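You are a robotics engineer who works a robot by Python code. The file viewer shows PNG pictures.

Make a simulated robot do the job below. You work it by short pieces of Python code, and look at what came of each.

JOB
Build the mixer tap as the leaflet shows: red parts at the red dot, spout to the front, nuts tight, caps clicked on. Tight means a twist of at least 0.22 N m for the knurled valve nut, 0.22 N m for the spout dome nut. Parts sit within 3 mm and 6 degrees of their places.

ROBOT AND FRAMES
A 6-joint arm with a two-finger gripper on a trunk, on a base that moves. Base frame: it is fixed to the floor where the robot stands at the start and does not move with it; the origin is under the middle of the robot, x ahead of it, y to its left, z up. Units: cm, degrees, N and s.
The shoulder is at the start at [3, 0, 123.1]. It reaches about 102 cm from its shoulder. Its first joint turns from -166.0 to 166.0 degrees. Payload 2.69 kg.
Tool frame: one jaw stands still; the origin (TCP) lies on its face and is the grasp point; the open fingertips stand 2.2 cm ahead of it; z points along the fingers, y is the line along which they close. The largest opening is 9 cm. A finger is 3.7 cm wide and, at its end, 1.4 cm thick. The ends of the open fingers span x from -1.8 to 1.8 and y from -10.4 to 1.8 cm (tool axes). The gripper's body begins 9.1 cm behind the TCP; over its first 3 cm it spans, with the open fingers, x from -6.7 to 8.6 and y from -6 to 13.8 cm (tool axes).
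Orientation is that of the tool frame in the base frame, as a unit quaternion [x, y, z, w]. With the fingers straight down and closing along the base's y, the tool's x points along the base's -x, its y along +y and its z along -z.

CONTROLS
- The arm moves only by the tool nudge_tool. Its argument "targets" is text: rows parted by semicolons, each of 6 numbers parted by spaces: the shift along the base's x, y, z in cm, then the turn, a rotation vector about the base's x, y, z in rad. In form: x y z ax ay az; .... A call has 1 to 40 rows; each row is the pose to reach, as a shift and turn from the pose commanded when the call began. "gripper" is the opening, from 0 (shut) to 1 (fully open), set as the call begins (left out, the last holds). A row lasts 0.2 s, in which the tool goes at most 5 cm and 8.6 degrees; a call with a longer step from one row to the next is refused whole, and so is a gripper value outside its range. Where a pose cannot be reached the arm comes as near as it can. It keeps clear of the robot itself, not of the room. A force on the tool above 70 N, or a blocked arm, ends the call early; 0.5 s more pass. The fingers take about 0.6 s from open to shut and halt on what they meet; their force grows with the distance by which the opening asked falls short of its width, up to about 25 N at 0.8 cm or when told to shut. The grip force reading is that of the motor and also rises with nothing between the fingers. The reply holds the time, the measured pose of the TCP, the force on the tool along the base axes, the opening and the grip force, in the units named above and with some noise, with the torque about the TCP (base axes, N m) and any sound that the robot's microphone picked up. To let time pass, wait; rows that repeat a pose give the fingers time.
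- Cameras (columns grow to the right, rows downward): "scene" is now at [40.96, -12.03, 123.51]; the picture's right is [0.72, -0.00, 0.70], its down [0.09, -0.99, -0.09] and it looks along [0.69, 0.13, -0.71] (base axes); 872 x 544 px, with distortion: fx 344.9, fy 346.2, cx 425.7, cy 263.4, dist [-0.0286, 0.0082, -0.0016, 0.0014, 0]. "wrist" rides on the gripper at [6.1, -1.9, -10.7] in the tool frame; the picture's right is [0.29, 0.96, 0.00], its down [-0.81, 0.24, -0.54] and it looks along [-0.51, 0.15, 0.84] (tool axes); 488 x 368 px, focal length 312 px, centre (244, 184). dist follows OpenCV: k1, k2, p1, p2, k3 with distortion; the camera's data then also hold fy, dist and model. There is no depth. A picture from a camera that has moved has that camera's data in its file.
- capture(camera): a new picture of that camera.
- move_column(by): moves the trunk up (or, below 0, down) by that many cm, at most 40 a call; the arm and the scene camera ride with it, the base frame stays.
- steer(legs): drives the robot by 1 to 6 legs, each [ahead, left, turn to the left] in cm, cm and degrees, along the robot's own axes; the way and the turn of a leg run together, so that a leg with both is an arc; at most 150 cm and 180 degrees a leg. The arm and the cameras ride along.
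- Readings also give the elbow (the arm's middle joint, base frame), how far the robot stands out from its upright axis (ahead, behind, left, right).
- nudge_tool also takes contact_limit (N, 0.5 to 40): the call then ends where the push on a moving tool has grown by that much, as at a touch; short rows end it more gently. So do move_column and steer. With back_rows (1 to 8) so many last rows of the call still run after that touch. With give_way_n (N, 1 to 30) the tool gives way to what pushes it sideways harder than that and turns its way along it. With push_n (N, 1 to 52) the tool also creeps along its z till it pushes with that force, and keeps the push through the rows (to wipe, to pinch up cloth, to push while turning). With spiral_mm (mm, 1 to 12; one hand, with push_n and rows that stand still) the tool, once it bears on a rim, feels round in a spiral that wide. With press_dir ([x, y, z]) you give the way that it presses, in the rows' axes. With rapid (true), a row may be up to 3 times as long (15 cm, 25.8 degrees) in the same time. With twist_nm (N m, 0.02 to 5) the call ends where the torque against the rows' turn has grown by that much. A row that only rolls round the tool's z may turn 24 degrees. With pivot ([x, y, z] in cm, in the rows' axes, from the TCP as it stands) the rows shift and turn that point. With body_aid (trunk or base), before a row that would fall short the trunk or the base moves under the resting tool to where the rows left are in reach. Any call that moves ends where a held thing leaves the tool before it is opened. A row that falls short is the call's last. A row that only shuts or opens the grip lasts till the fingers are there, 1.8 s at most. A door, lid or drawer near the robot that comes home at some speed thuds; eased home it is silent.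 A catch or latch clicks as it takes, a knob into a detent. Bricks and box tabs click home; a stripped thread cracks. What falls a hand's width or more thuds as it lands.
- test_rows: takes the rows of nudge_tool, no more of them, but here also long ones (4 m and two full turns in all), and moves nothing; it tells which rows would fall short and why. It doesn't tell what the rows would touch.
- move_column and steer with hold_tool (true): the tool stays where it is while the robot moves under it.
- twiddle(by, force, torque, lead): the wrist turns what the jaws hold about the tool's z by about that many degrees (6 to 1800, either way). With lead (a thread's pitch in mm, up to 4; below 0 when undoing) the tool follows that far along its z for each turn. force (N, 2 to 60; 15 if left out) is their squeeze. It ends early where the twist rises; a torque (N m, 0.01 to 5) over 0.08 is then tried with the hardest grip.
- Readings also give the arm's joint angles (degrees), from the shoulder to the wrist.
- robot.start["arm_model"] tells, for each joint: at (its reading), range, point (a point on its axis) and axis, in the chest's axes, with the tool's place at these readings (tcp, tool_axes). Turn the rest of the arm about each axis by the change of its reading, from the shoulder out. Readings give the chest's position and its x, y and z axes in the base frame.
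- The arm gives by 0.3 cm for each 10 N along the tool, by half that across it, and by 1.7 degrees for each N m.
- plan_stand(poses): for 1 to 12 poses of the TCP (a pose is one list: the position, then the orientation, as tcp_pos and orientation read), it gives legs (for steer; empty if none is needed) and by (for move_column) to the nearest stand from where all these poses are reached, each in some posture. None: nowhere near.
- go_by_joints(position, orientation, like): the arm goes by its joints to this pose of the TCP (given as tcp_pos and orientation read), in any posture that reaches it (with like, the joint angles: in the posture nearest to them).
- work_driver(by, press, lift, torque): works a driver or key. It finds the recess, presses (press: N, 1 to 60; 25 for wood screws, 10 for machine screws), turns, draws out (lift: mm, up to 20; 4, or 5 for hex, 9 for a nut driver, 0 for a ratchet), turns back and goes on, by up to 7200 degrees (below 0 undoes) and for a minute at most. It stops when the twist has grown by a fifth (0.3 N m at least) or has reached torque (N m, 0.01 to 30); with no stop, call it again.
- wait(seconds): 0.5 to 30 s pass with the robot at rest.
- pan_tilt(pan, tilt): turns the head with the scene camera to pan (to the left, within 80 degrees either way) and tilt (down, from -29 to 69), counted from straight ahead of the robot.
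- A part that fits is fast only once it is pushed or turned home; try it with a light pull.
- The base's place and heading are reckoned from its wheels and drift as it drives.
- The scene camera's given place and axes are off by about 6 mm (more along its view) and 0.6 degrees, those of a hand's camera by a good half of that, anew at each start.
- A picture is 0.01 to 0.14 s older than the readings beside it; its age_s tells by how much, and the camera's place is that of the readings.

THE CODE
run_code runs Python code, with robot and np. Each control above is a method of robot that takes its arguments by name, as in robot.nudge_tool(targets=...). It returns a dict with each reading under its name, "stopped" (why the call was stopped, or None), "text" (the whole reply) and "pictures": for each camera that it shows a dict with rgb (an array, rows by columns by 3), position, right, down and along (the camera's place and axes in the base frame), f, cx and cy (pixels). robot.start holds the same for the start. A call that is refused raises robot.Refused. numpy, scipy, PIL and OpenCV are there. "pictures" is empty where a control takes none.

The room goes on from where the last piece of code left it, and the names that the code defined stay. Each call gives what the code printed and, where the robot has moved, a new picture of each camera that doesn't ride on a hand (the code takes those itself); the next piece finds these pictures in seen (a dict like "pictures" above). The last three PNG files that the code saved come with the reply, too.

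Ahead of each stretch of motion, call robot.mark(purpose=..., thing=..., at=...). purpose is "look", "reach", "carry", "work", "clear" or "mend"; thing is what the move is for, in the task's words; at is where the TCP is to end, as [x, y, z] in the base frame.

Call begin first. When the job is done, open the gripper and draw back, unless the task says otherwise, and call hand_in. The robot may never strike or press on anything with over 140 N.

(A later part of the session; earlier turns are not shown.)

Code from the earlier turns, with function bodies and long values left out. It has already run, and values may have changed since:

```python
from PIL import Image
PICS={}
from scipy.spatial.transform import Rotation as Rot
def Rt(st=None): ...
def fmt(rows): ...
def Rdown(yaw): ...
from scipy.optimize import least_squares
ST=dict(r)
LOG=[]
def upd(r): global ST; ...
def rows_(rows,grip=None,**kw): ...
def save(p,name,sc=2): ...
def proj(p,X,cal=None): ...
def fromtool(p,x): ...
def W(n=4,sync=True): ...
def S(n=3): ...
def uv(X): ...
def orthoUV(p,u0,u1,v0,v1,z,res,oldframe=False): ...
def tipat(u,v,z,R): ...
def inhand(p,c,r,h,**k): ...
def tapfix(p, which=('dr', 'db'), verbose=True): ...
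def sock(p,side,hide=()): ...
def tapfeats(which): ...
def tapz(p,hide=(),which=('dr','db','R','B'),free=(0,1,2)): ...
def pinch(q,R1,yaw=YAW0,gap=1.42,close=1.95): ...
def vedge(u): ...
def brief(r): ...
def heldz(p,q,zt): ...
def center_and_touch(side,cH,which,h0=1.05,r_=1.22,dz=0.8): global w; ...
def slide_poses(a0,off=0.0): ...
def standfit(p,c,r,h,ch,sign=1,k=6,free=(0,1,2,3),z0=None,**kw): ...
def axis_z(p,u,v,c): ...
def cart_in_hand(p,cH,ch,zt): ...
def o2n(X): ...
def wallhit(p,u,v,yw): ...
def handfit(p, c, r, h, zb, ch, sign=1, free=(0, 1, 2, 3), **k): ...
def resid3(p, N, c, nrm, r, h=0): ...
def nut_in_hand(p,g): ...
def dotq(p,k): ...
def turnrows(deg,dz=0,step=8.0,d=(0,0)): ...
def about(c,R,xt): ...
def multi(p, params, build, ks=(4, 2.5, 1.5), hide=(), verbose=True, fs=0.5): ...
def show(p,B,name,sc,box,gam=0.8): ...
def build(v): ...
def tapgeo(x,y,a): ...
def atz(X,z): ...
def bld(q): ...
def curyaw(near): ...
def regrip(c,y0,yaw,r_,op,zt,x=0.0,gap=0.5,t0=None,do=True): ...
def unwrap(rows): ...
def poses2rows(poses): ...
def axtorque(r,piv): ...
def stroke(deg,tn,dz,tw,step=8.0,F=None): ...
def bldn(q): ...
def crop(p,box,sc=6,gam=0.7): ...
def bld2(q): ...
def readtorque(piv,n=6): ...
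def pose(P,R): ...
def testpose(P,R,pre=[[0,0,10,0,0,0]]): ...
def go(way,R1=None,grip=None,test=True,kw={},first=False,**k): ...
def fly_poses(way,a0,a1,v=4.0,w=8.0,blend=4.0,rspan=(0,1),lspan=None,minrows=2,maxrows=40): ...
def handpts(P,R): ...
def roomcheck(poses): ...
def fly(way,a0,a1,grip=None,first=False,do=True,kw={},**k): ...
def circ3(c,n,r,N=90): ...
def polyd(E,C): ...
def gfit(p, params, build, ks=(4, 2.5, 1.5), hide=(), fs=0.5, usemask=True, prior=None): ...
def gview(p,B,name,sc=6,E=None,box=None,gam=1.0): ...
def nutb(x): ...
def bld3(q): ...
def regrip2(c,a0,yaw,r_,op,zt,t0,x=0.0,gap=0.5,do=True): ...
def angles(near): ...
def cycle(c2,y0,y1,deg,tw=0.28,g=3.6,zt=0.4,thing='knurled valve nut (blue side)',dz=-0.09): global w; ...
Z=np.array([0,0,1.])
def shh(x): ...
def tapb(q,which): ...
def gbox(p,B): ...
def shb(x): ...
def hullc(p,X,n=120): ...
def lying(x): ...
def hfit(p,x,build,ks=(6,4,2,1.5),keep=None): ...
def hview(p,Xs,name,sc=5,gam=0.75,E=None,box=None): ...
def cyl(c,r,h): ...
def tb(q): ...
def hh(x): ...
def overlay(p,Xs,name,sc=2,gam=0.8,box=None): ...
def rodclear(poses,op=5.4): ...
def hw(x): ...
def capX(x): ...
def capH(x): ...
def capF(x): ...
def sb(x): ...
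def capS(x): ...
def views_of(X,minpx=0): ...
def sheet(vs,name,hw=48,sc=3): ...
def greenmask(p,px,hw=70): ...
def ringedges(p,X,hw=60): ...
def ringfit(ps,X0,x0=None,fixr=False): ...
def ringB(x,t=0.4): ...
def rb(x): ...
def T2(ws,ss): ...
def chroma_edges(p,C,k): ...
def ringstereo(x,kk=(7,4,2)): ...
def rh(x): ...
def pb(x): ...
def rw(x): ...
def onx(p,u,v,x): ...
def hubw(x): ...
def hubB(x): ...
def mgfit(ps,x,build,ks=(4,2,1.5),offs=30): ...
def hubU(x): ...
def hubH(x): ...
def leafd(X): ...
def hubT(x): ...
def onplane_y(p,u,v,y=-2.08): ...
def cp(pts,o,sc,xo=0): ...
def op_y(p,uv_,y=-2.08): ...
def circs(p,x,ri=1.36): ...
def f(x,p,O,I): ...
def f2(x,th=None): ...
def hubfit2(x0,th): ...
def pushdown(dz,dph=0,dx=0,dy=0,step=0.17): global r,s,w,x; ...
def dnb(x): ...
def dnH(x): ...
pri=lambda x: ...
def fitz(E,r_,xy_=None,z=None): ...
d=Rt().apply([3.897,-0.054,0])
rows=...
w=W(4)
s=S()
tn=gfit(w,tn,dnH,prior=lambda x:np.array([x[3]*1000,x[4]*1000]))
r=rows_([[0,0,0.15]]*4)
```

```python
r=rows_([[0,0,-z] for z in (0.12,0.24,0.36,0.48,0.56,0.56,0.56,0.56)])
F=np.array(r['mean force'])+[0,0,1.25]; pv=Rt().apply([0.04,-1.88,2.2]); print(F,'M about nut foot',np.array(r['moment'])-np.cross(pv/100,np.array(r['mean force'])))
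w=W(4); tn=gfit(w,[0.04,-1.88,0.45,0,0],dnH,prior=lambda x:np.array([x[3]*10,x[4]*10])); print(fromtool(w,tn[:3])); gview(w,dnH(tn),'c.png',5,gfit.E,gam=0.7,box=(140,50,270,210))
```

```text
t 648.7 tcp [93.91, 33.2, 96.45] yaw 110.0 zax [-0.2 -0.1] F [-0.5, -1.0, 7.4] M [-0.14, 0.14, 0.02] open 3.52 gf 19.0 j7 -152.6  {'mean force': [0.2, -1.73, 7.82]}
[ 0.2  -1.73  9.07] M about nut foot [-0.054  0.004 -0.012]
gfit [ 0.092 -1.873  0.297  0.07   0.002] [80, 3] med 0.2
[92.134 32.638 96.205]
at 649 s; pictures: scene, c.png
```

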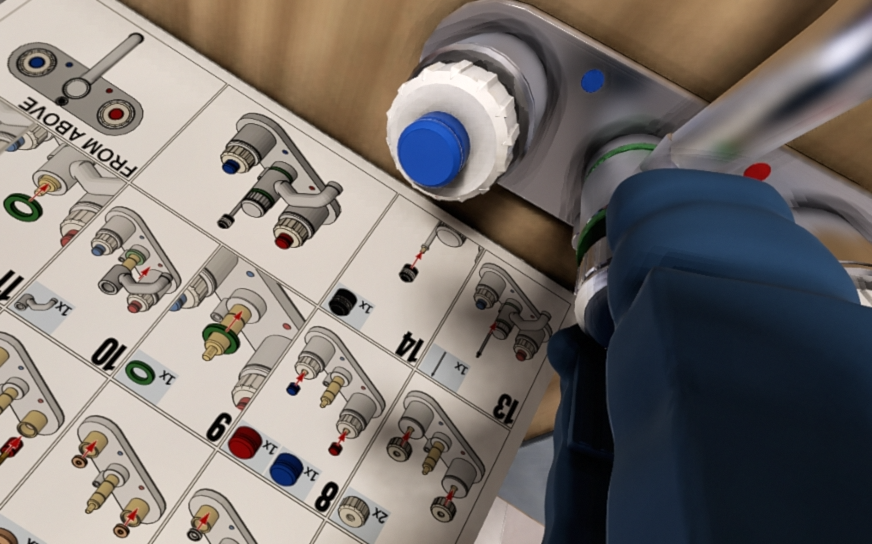

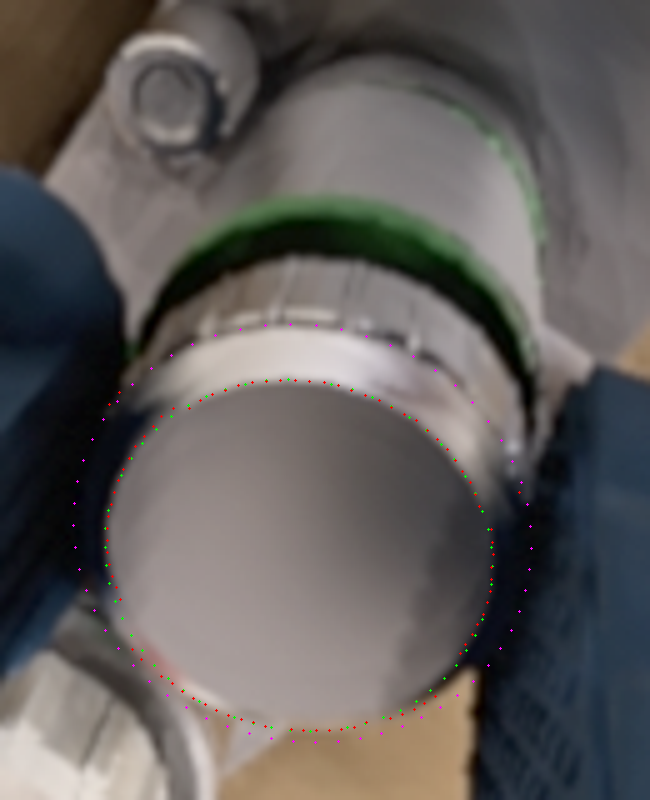

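```python
r=rows_([[0,-0.06,0.15],[0,-0.15,0.2],[0,-0.17,0.1],[0,-0.17,-0.05],[0,-0.17,-0.15],[0,-0.17,-0.15],[0,-0.17,-0.15]])
F=np.array(r['mean force'])+[0,0,1.25]; pv=Rt().apply([0.04,-1.88,2.2]); print(F,'M about nut foot',np.array(r['moment'])-np.cross(pv/100,np.array(r['mean force'])))
w=W(4); print(w['tcp'])
```

```text
t 650.2 tcp [93.82, 33.04, 96.09] yaw 109.8 zax [0.1 0.2] F [0.5, 3.1, -0.5] M [0.08, -0.02, -0.05] open 3.52 gf 19.2 j7 -151.0  {'mean force': [0.74, 3.72, -0.38]}
[0.74 3.72 0.87] M about nut foot [-0.004  0.003  0.012]
[93.849 33.137 96.093]
at 650 s; pictures: scene
```

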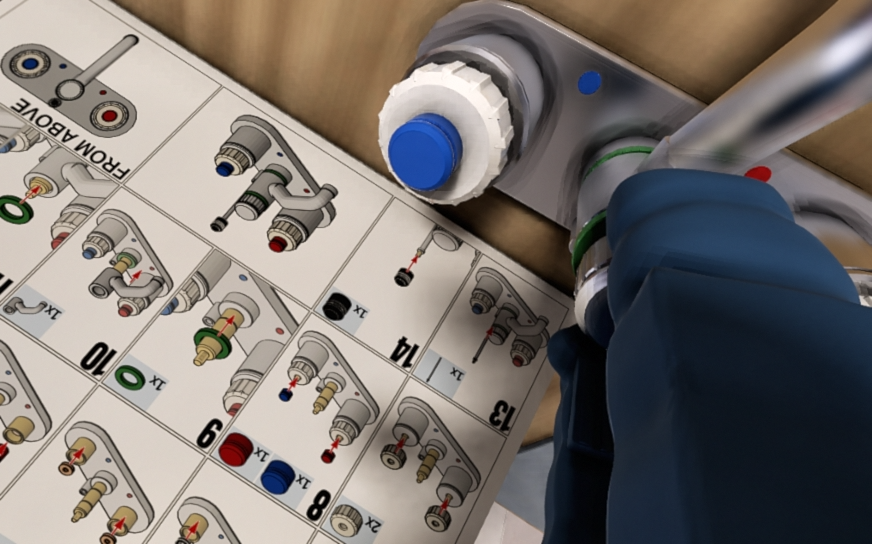

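```python
r=rows_([[0.01,0.07,-z] for z in np.arange(0.1,1.25,0.1)],contact_limit=5)
w=W(4); s=S(); print(w['tcp']); im=np.concatenate([crop(w,(140,50,270,210),5,0.7),crop(s,(520,140,650,300),5,0.7)],1); Image.fromarray(im).save('c.png')
```

```text
t 651.5 tcp [94.03, 32.96, 96.02] yaw 110.0 zax [0.1 0.1] F [-2.4, -1.7, -2.2] M [0.05, 0.0, -0.01] open 3.52 gf 19.4 j7 -151.6 STOP stopped in row 4: the force on the tool changed by as much as was aske 
[93.939 33.205 96.112]
at 652 s; pictures: scene, c.png
```

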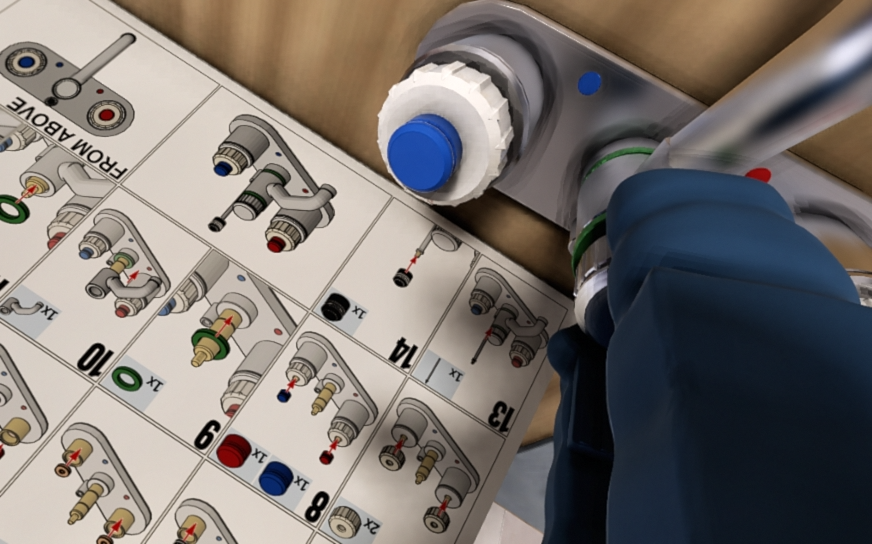

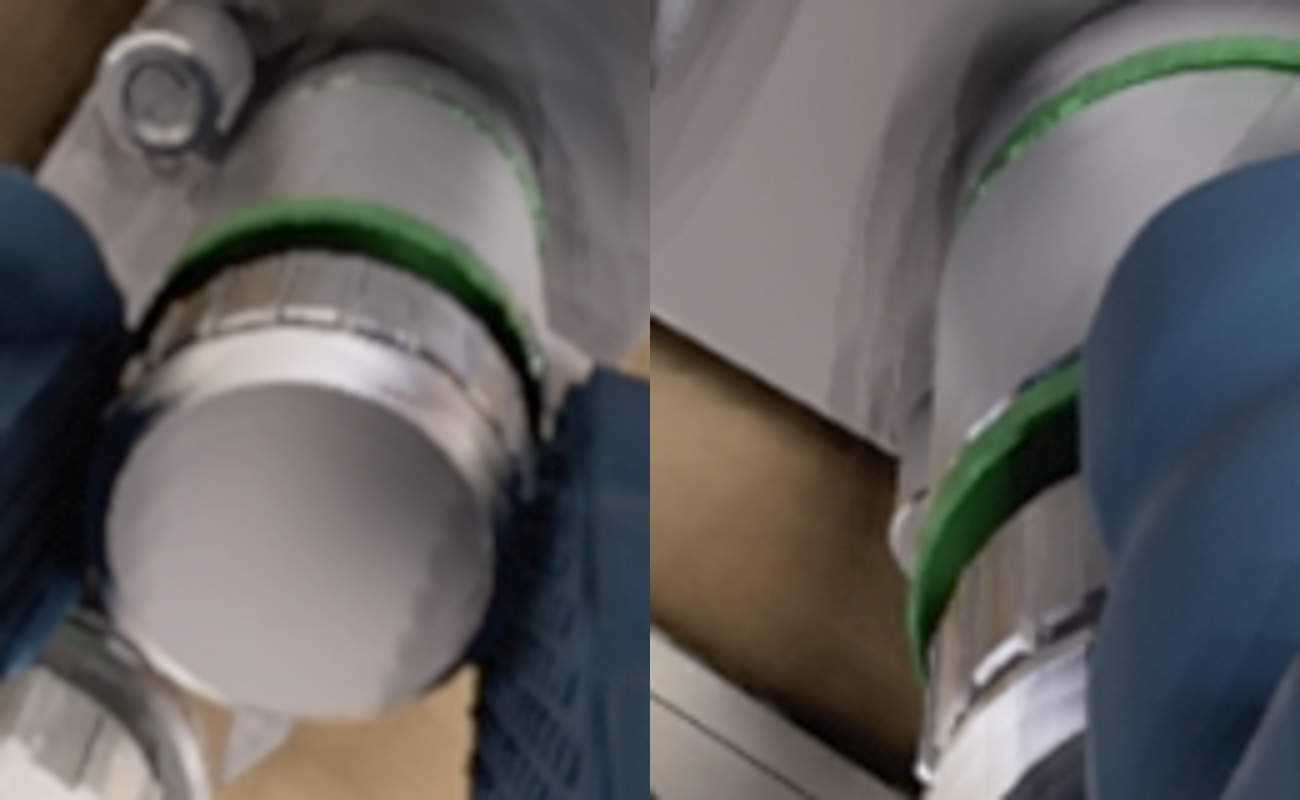

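```python
def dn_in_hand(t0):
    t=gfit(w,np.r_[t0[:3],0,0],dnH,ks=(3,2,1.5),prior=lambda x:np.array([x[3]*1000,x[4]*1000])); return t
tn=dn_in_hand([0.08,-1.87,0.35]); c=fromtool(w,tn[:3]); print(c)
poses=[(about(c,Rdown(y),tn[:3]),Rdown(y)) for y in np.arange(110,-200,-10)]; print(roomcheck(poses),ST.get("joints allow a turn about the tool's z of"))
robot.mark(purpose='work',thing='spout dome nut',at=[float(v) for v in about(c,Rdown(110-312),tn[:3])])
r=stroke(-312,tn,-0.2,0.25,F=[-2.4,-1.7,0])
w=W(4); s=S(); tn=dn_in_hand(tn); print(fromtool(w,tn[:3])); im=np.concatenate([crop(w,(140,50,270,210),5,0.7),crop(s,(520,140,650,300),5,0.7)],1); Image.fromarray(im).save('c.png')
```

```text
gfit [ 0.148 -1.877  0.221  0.     0.   ] [77, 6] med 0.26
[92.126 32.699 95.886]
(np.float64(44.0), np.float64(4.4)) [320.0, -20.0]
t 660.9 tcp [92.96, 34.24, 95.95] yaw 157.6 zax [-0.2 -0.2] F [-0.3, -0.9, 0.4] M [0.02, 0.03, 0.03] open 3.49 gf 18.3 j7 159.6  
axis torque 0.027
gfit [-0.012 -1.874  0.234  0.     0.   ] [73, 4] med 0.18
[92.07  32.477 95.597]
at 661 s; pictures: scene, c.png
```

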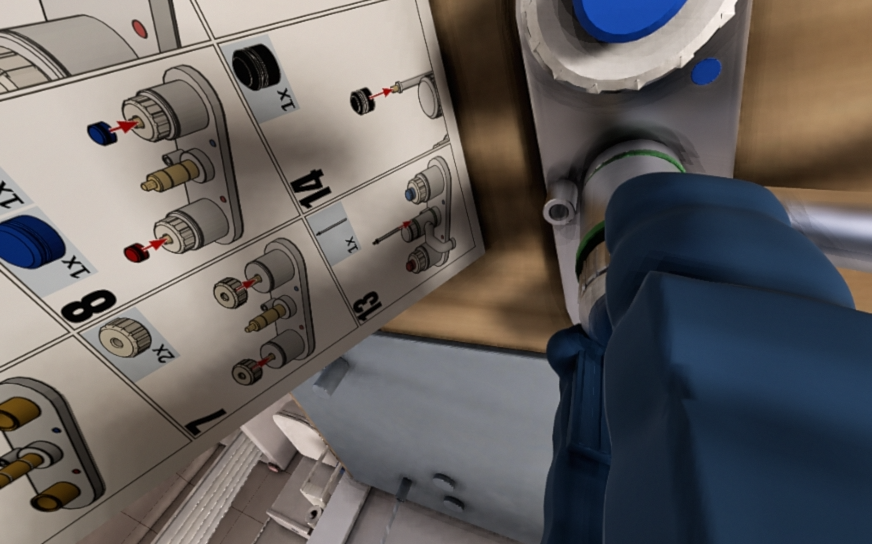

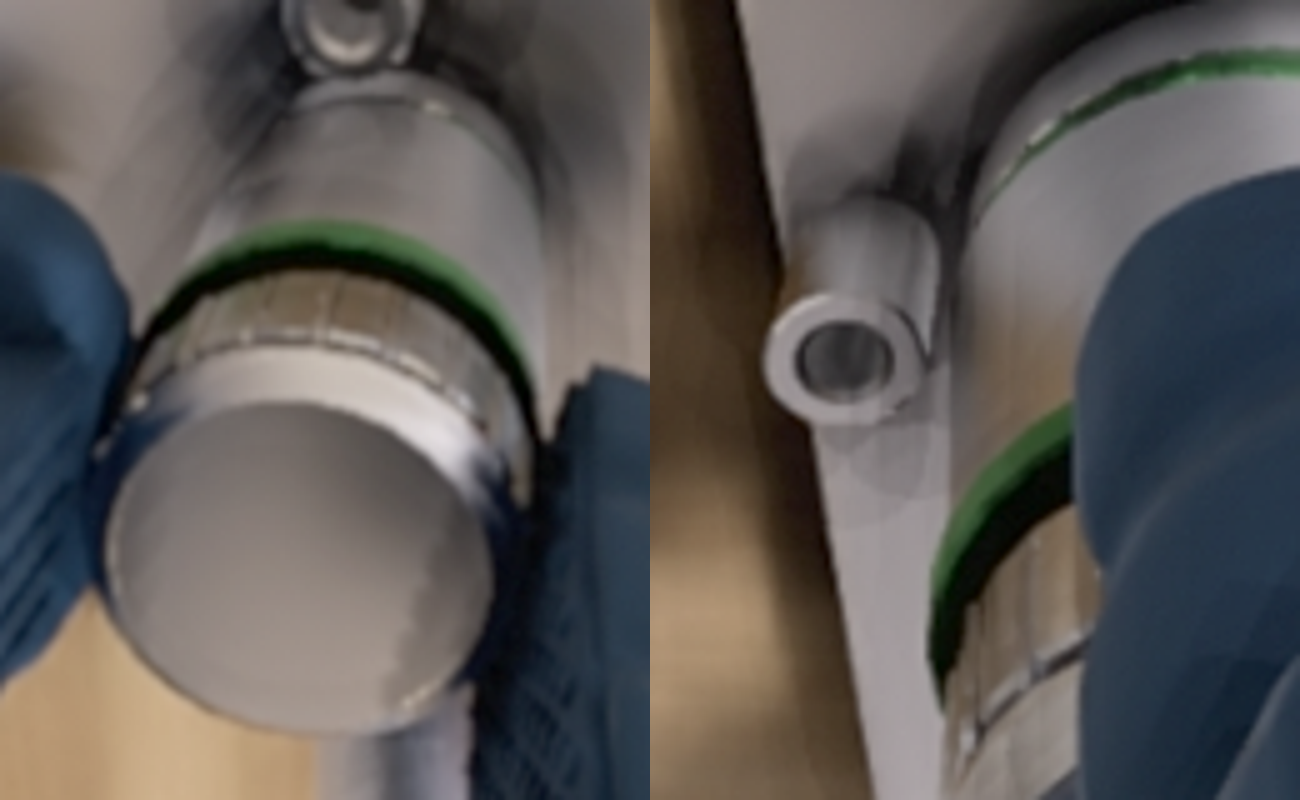

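```python
def dn_regrip(c,y0,y1,zt,t0,op=4.75,gap=0.45,r_=1.87,lift=0.0):
    n=max(2,int(np.ceil(abs(y1-y0)/8.2))); R=Rt(); poses=[(about(c,R,[t0[0]*0.5,-r_-gap*0.7,t0[2]]),R)]
    for i in range(1,n+1):
        f=i/n; R=Rdown(y0+(y1-y0)*f); up=lift*min(1,i/3,(n-i)/3)
        poses.append((about(c,R,[0,-r_-(gap if i<n else gap*0.7),t0[2]+(zt-t0[2])*min(1,i/6)+up]),R))
    poses.append((about(c,R,[0,-r_-0.12,zt]),R)); rows=poses2rows(poses)
    t=robot.test_rows(targets=fmt(rows))['text']; print(len(rows),roomcheck(poses),t[:100]); assert 'every row' in t
    return rows_(rows,grip=op)
def dn_view(name='c.png'):
    im=np.concatenate([crop(w,(140,50,270,210),5,0.7),crop(s,(520,140,650,300),5,0.7)],1); Image.fromarray(im).save(name)
def dn_cycle(c,y0,y1,deg,dz,tw=0.25,g=2.85,zt=0.3,lift=0.0):
    global w,s,tn
    robot.mark(purpose='work',thing='spout dome nut',at=[float(v) for v in about(c,Rdown(y1+deg),[0,-1.87,zt])])
    r=dn_regrip(c,curyaw(y0),y1,zt,tn,lift=lift)
    w=W(3); s=S(); tn=dn_in_hand(np.array([0,-2.0,zt])); print(fromtool(w,tn[:3])); dn_view('d.png'); PICS['dn_start%d'%len(LOG)]=w
    assert abs(tn[0])<0.4 and -2.3<tn[1]<-1.8
    r=rows_([list(Rt().apply([0,tn[1]+1.9,0]))]*3,grip=g)
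    w=W(3); tn=dn_in_hand(np.array([tn[0],-1.88,tn[2]]))
    r=stroke(deg,tn,dz,tw,F=r.get('mean force',r['ft_force']))
    w=W(3); s=S(); tn=dn_in_hand(tn); c=fromtool(w,tn[:3]); print(c); dn_view(); return c,r
c=np.array([92.09,32.6,95.63])
c,r=dn_cycle(c,-202,102,-304,-0.17)
```

```text
40 (np.float64(43.6), np.float64(3.9)) every row is in reach
t 669.3 tcp [94.19, 33.0, 95.9] yaw 102.2 zax [ 0.3 -0.1] F [-0.4, -0.3, -1.3] M [0.0, 0.03, 0.0] open 4.75 gf 0.0 j7 -143.9  
gfit [-0.017 -2.117  0.178  0.    -0.   ] [52, 19] med 0.51
[92.129 32.631 95.706]
t 670.1 tcp [93.85, 32.91, 95.97] yaw 102.2 zax [ 0.3 -0.1] F [-4.4, -2.3, 0.0] M [-0.01, 0.05, -0.02] open 3.46 gf 17.7 j7 -143.6  {'mean force': [-2.46, 0.17, -0.41]}
gfit [-0.115 -1.85   0.386 -0.     0.   ] [81, 4] med 0.29
t 680.5 tcp [92.74, 34.25, 95.67] yaw 158.3 zax [ 0.1 -0.1] F [0.0, 1.5, 0.9] M [0.04, 0.02, -0.01] open 3.46 gf 17.2 j7 159.6  
axis torque -0.001
gfit [-0.091 -1.862  0.208 -0.     0.   ] [72, 3] med 0.22
[92.227 32.516 95.558]
at 680 s; pictures: scene, d.png, c.png
```

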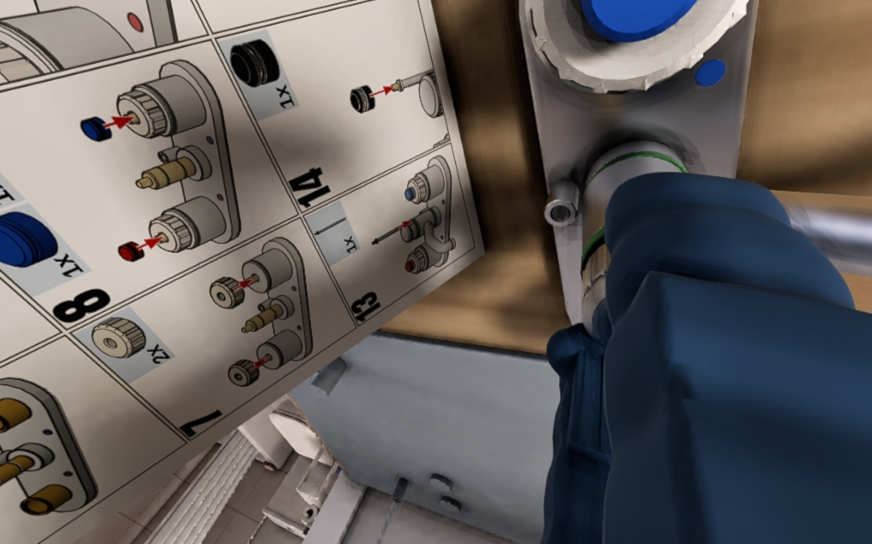

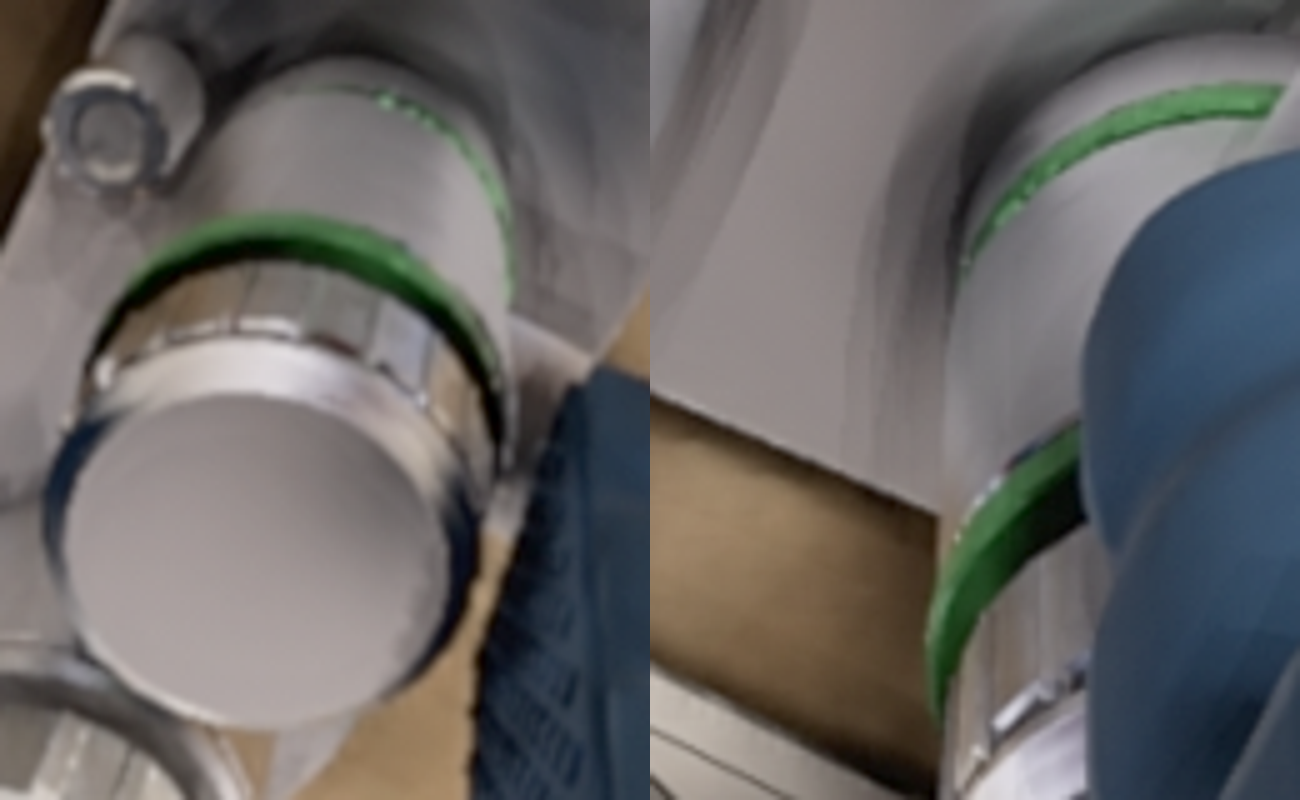

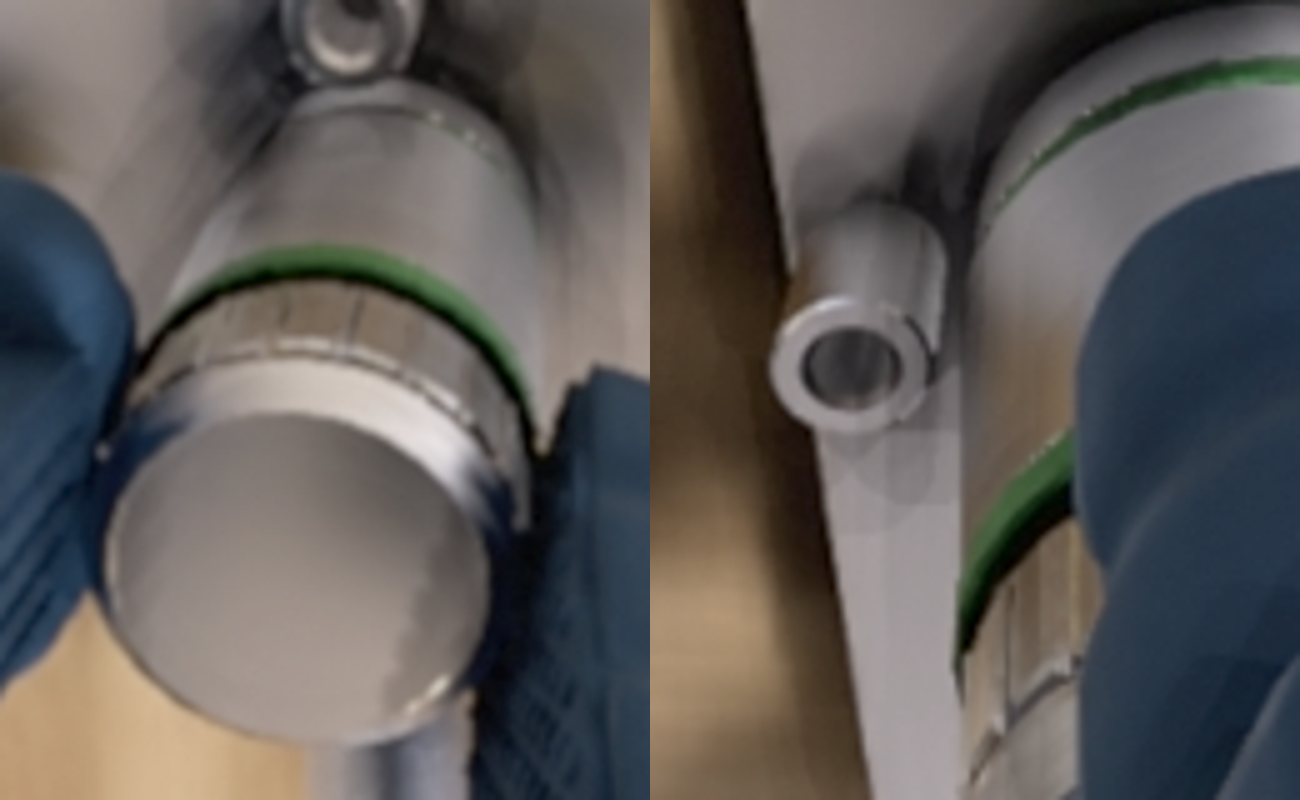

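```python
c=np.array([92.15,32.58,95.48])
c,r=dn_cycle(c,-202,102,-304,-0.15,zt=0.35,lift=0.3)
```

```text
40 (np.float64(43.6), np.float64(4.1)) every row is in reach
t 688.7 tcp [94.06, 32.86, 95.86] yaw 102.0 zax [ 0.1 -0.2] F [-0.6, -0.5, 0.4] M [0.0, 0.0, -0.02] open 4.78 gf 0.1 j7 -143.6  
gfit [-0.087 -1.937  0.338  0.     0.   ] [78, 5] med 0.4
[92.098 32.505 95.519]
t 689.9 tcp [93.89, 32.91, 95.88] yaw 102.1 zax [ 0.2 -0.1] F [-1.7, -1.7, 0.1] M [0.05, 0.01, 0.02] open 3.48 gf 19.2 j7 -143.6  {'mean force': [-1.82, -1.55, 1.35]}
gfit [ 0.034 -1.859  0.305  0.     0.   ] [79, 3] med 0.29
t 698.8 tcp [92.99, 34.08, 95.57] yaw 157.7 zax [ 0.3 -0.2] F [1.5, -1.8, 2.6] M [-0.2, 0.12, 0.04] open 3.43 gf 19.6 j7 160.3  
axis torque 0.001
gfit [-0.    -1.873  0.34  -0.     0.   ] [73, 3] med 0.16
[92.185 32.652 95.422]
at 699 s; pictures: scene, d.png, c.png
```

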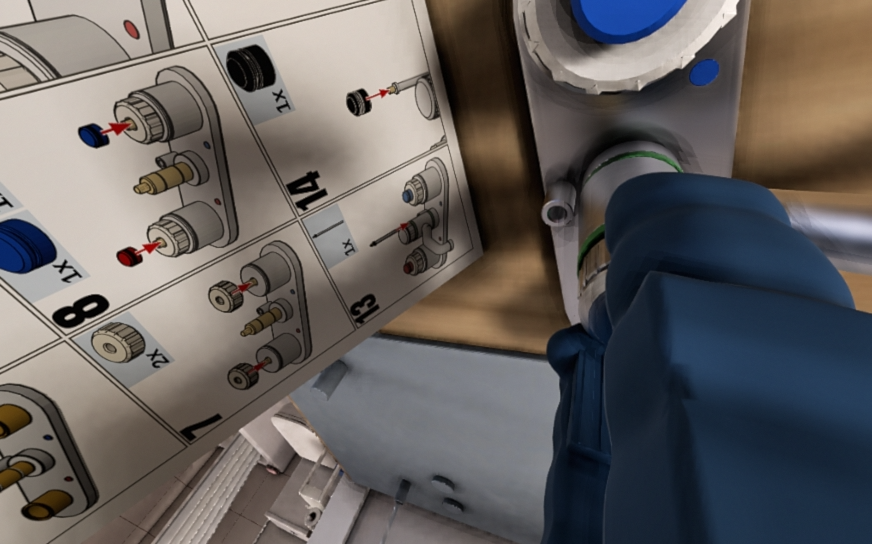

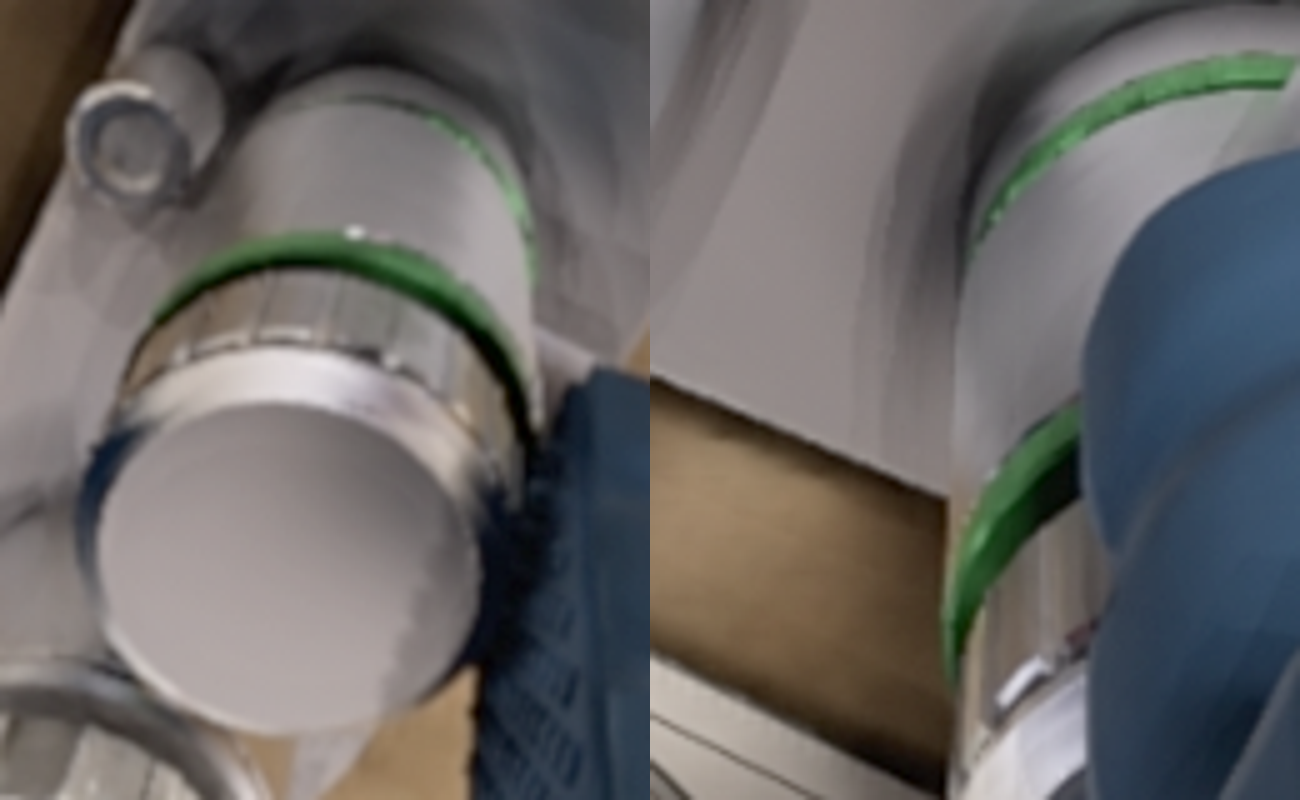

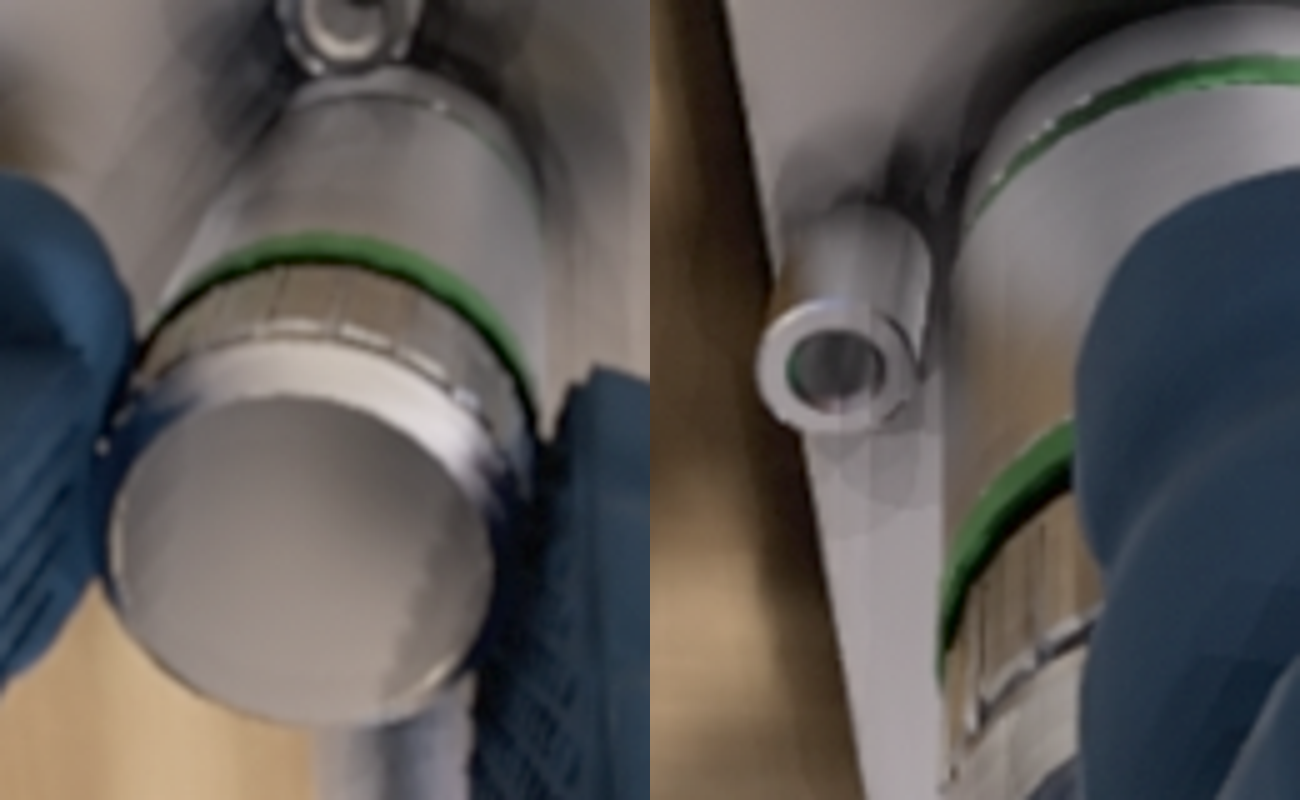

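```python
def zedge(p,pts,r_,ax):
    so=least_squares(lambda z: polyd(pts,proj(p,circ3(np.array([ax[0],ax[1],z[0]]),Z,r_,N=240))),[zedge.z0]); return round(float(so.x[0]),2),round(float(np.abs(so.fun).mean()),2)
o=(520,140)
def cpx(pts): return cp(pts,o,5,650)
# axis from the silhouette and the nut's top
ax=c[:2]
for name,pts,r_,z0 in [('ring1 low',[(1100,112),(1200,62),(1270,57)],1.97,88.0),('hub bottom',[(1100,128),(1200,88),(1270,82)],2.04,88.5),('ring2 low',[(1000,477),(1040,440),(1068,422)],1.97,92.6),('ring2 top',[(1000,530),(1040,492),(1068,474)],1.97,93.0),('nut bottom',[(1000,545),(1040,508),(1068,490)],1.87,93.4),('rib top',[(1000,690),(1040,655),(1090,620)],1.87,94.9)]:
    zedge.z0=z0; print(name,zedge(s,cpx(pts),r_,ax))
gview(s,[(atz(ax,z),Z,r_,None) for z,r_ in [(88.45,2.04),(92.5,2.04),(92.95,1.97),(93.5,1.87),(95.3,1.535)]],'c.png',6,box=(530,130,680,340),gam=0.6)
```

```text
ring1 low (88.2, 0.59)
hub bottom (88.9, 0.37)
ring2 low (93.02, 0.32)
ring2 top (93.65, 0.19)
nut bottom (93.59, 0.52)
rib top (95.1, 0.19)
at 699 s; pictures: c.png
```

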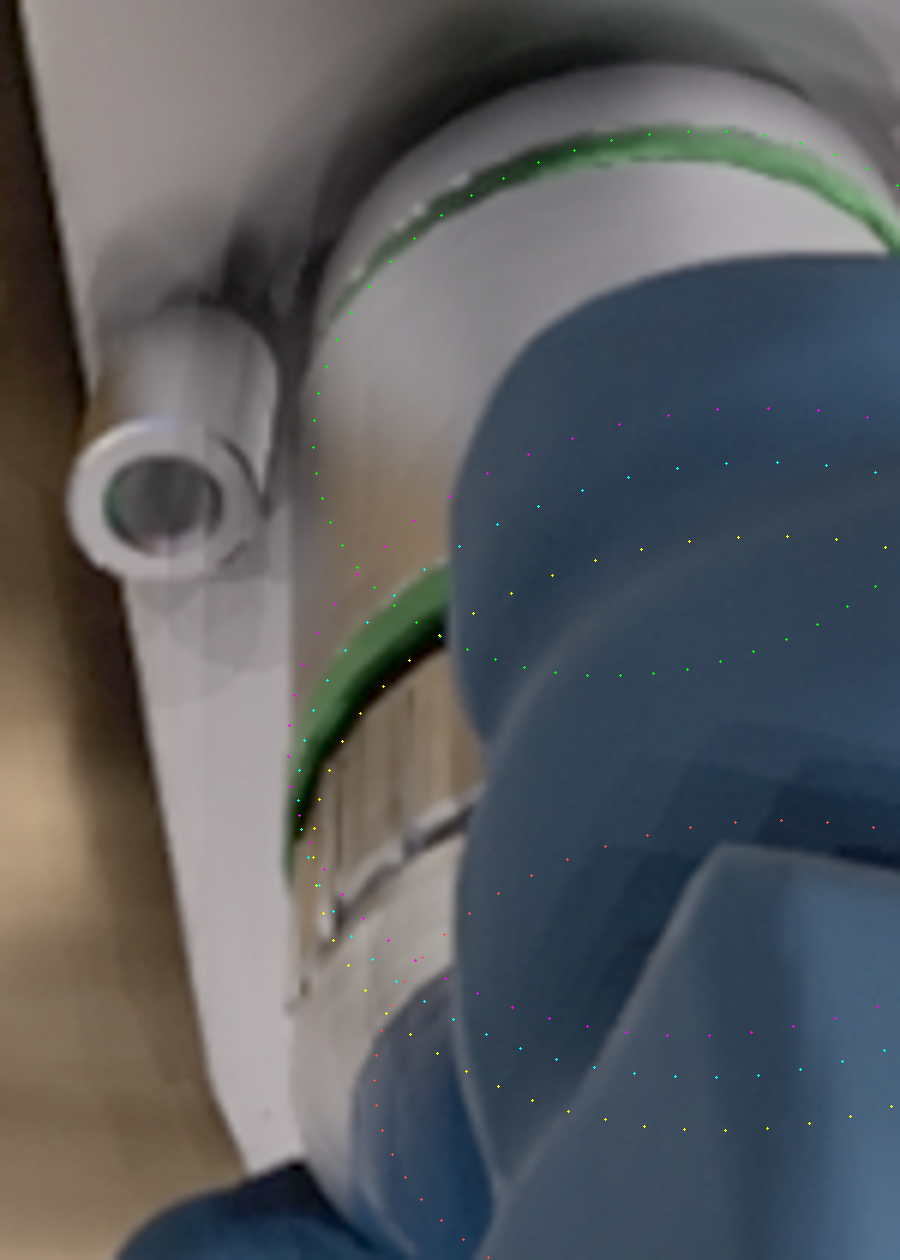

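```python
c=np.array([92.14,32.58,95.36])
c,r=dn_cycle(c,-202,102,-304,-0.12,tw=0.25,g=2.6,zt=0.42,lift=0.3)
```

```text
40 (np.float64(43.6), np.float64(4.0)) every row is in reach
t 707.3 tcp [94.03, 32.91, 95.58] yaw 102.0 zax [ 0.8 -0.1] F [-0.1, -0.3, 0.1] M [-0.02, -0.02, -0.01] open 4.77 gf 0.2 j7 -142.6  
gfit [ 0.024 -1.97   0.257  0.    -0.   ] [73, 8] med 0.35
[92.125 32.593 95.388]
t 708.4 tcp [93.88, 32.85, 95.63] yaw 101.9 zax [0.5 0.1] F [-0.8, -1.4, 0.7] M [-0.01, 0.03, 0.07] open 3.49 gf 23.0 j7 -142.7  {'mean force': [-1.17, -1.08, 0.38]}
gfit [ 0.015 -1.845  0.283  0.     0.   ] [77, 6] med 0.28
t 716.4 tcp [92.85, 34.18, 95.44] yaw 158.3 zax [-0.1  0.1] F [0.0, 0.7, -0.3] M [-0.16, 0.11, 0.04] open 3.44 gf 22.2 j7 160.1  
axis torque 0.045
gfit [-0.042 -1.859  0.232  0.     0.   ] [73, 2] med 0.23
[92.242 32.53  95.321]
at 716 s; pictures: scene, d.png, c.png
```

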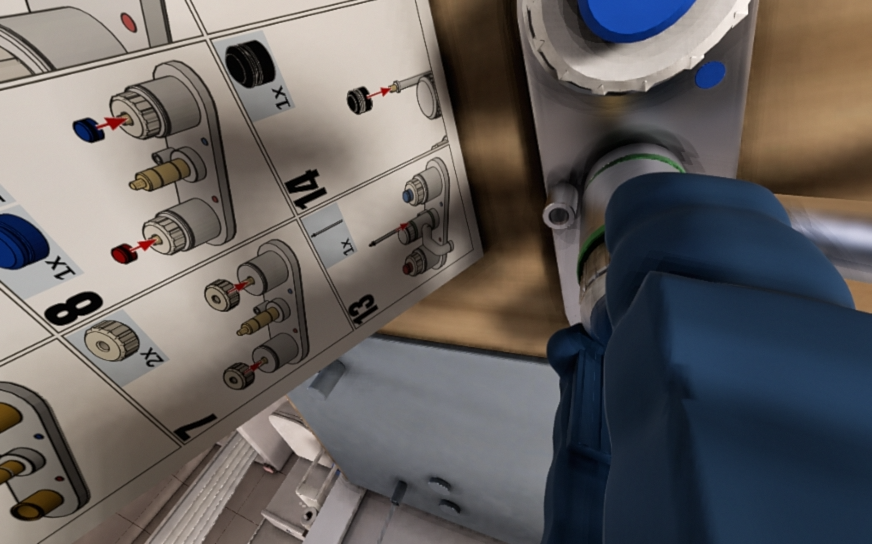

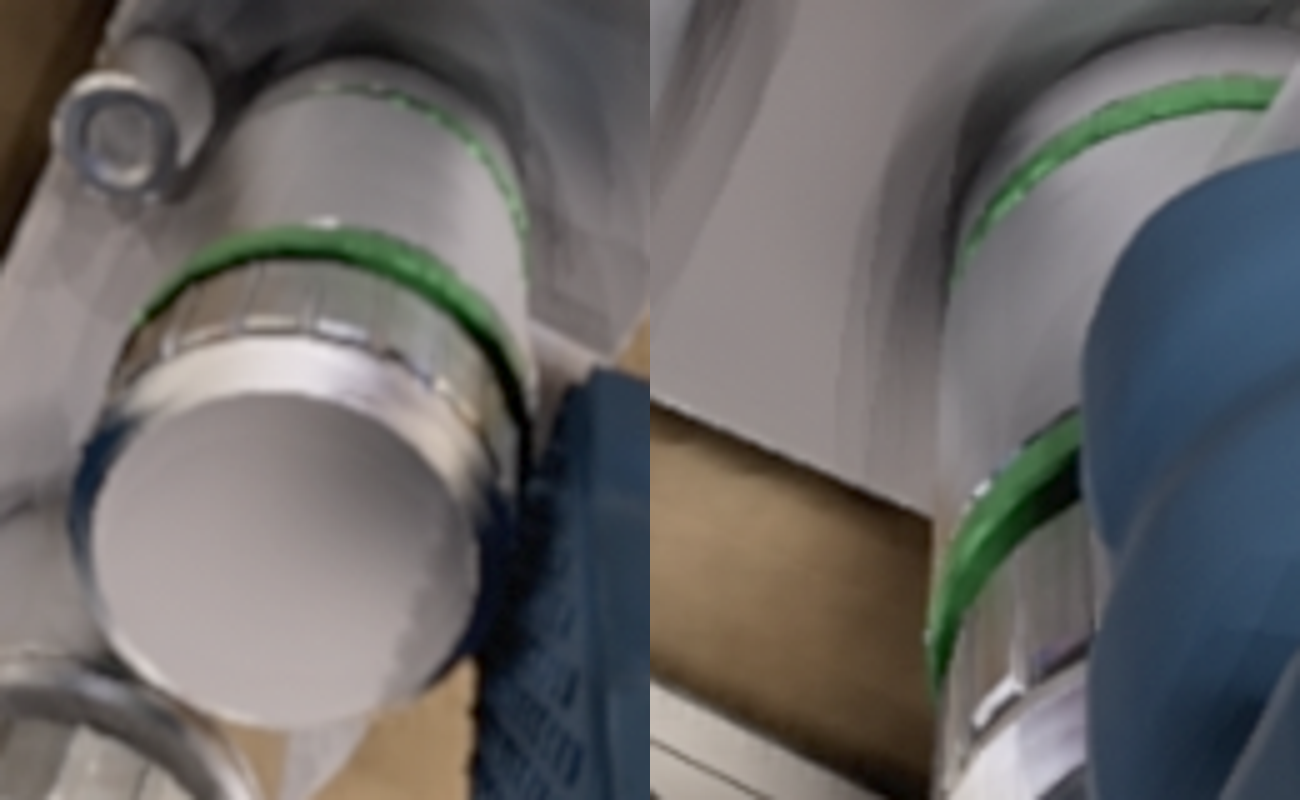

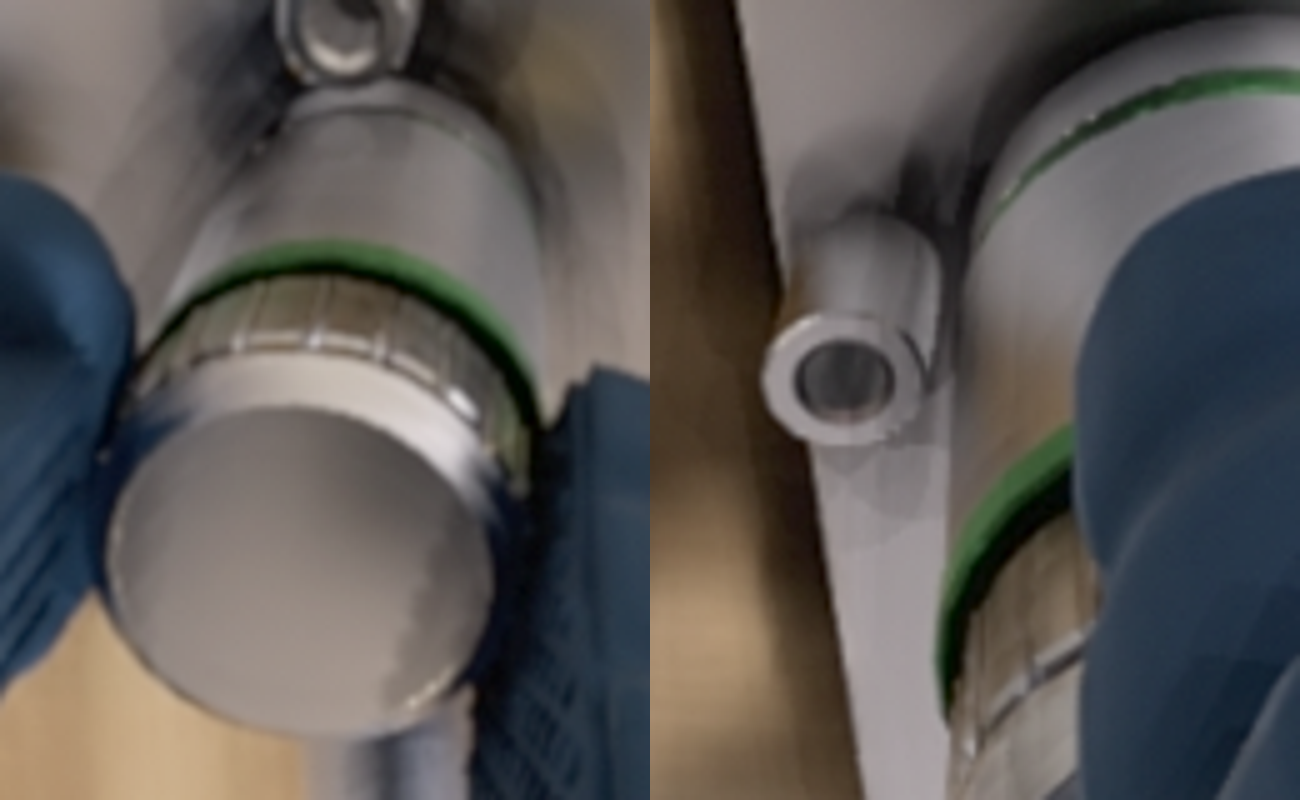

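```python
c=np.array([92.16,32.57,95.28])
c,r=dn_cycle(c,-202,102,-304,-0.11,tw=0.25,g=2.2,zt=0.42,lift=0.3)
```

```text
40 (np.float64(43.6), np.float64(4.0)) every row is in reach
t 724.8 tcp [93.97, 33.0, 95.64] yaw 101.9 zax [ 0.3 -0.4] F [0.4, -0.1, 0.2] M [-0.04, 0.01, 0.0] open 4.71 gf 0.0 j7 -143.5  
gfit [-0.018 -1.99   0.395  0.     0.   ] [71, 4] med 0.29
[92.206 32.509 95.207]
t 725.7 tcp [93.93, 32.83, 95.69] yaw 102.1 zax [ 0.6 -0.3] F [-1.0, -2.4, 1.6] M [0.03, 0.03, 0.05] open 3.49 gf 25.3 j7 -143.4  {'mean force': [-2.07, -1.64, 0.81]}
gfit [ 0.04  -1.858  0.439  0.     0.   ] [79, 4] med 0.34
t 733.8 tcp [91.07, 33.82, 95.58] yaw -142.5 zax [ 0.3 -0. ] F [1.0, -1.4, 0.9] M [-0.03, -0.06, -0.21] open 3.47 gf 24.5 j7 102.6 STOP stopped in row 32: the torque grew by the amount asked; the commanded  
axis torque -0.210
gfit [-0.109 -1.84   0.518  0.    -0.   ] [79, 6] med 0.41
[92.206 32.63  95.096]
at 734 s; pictures: scene, d.png, c.png
```

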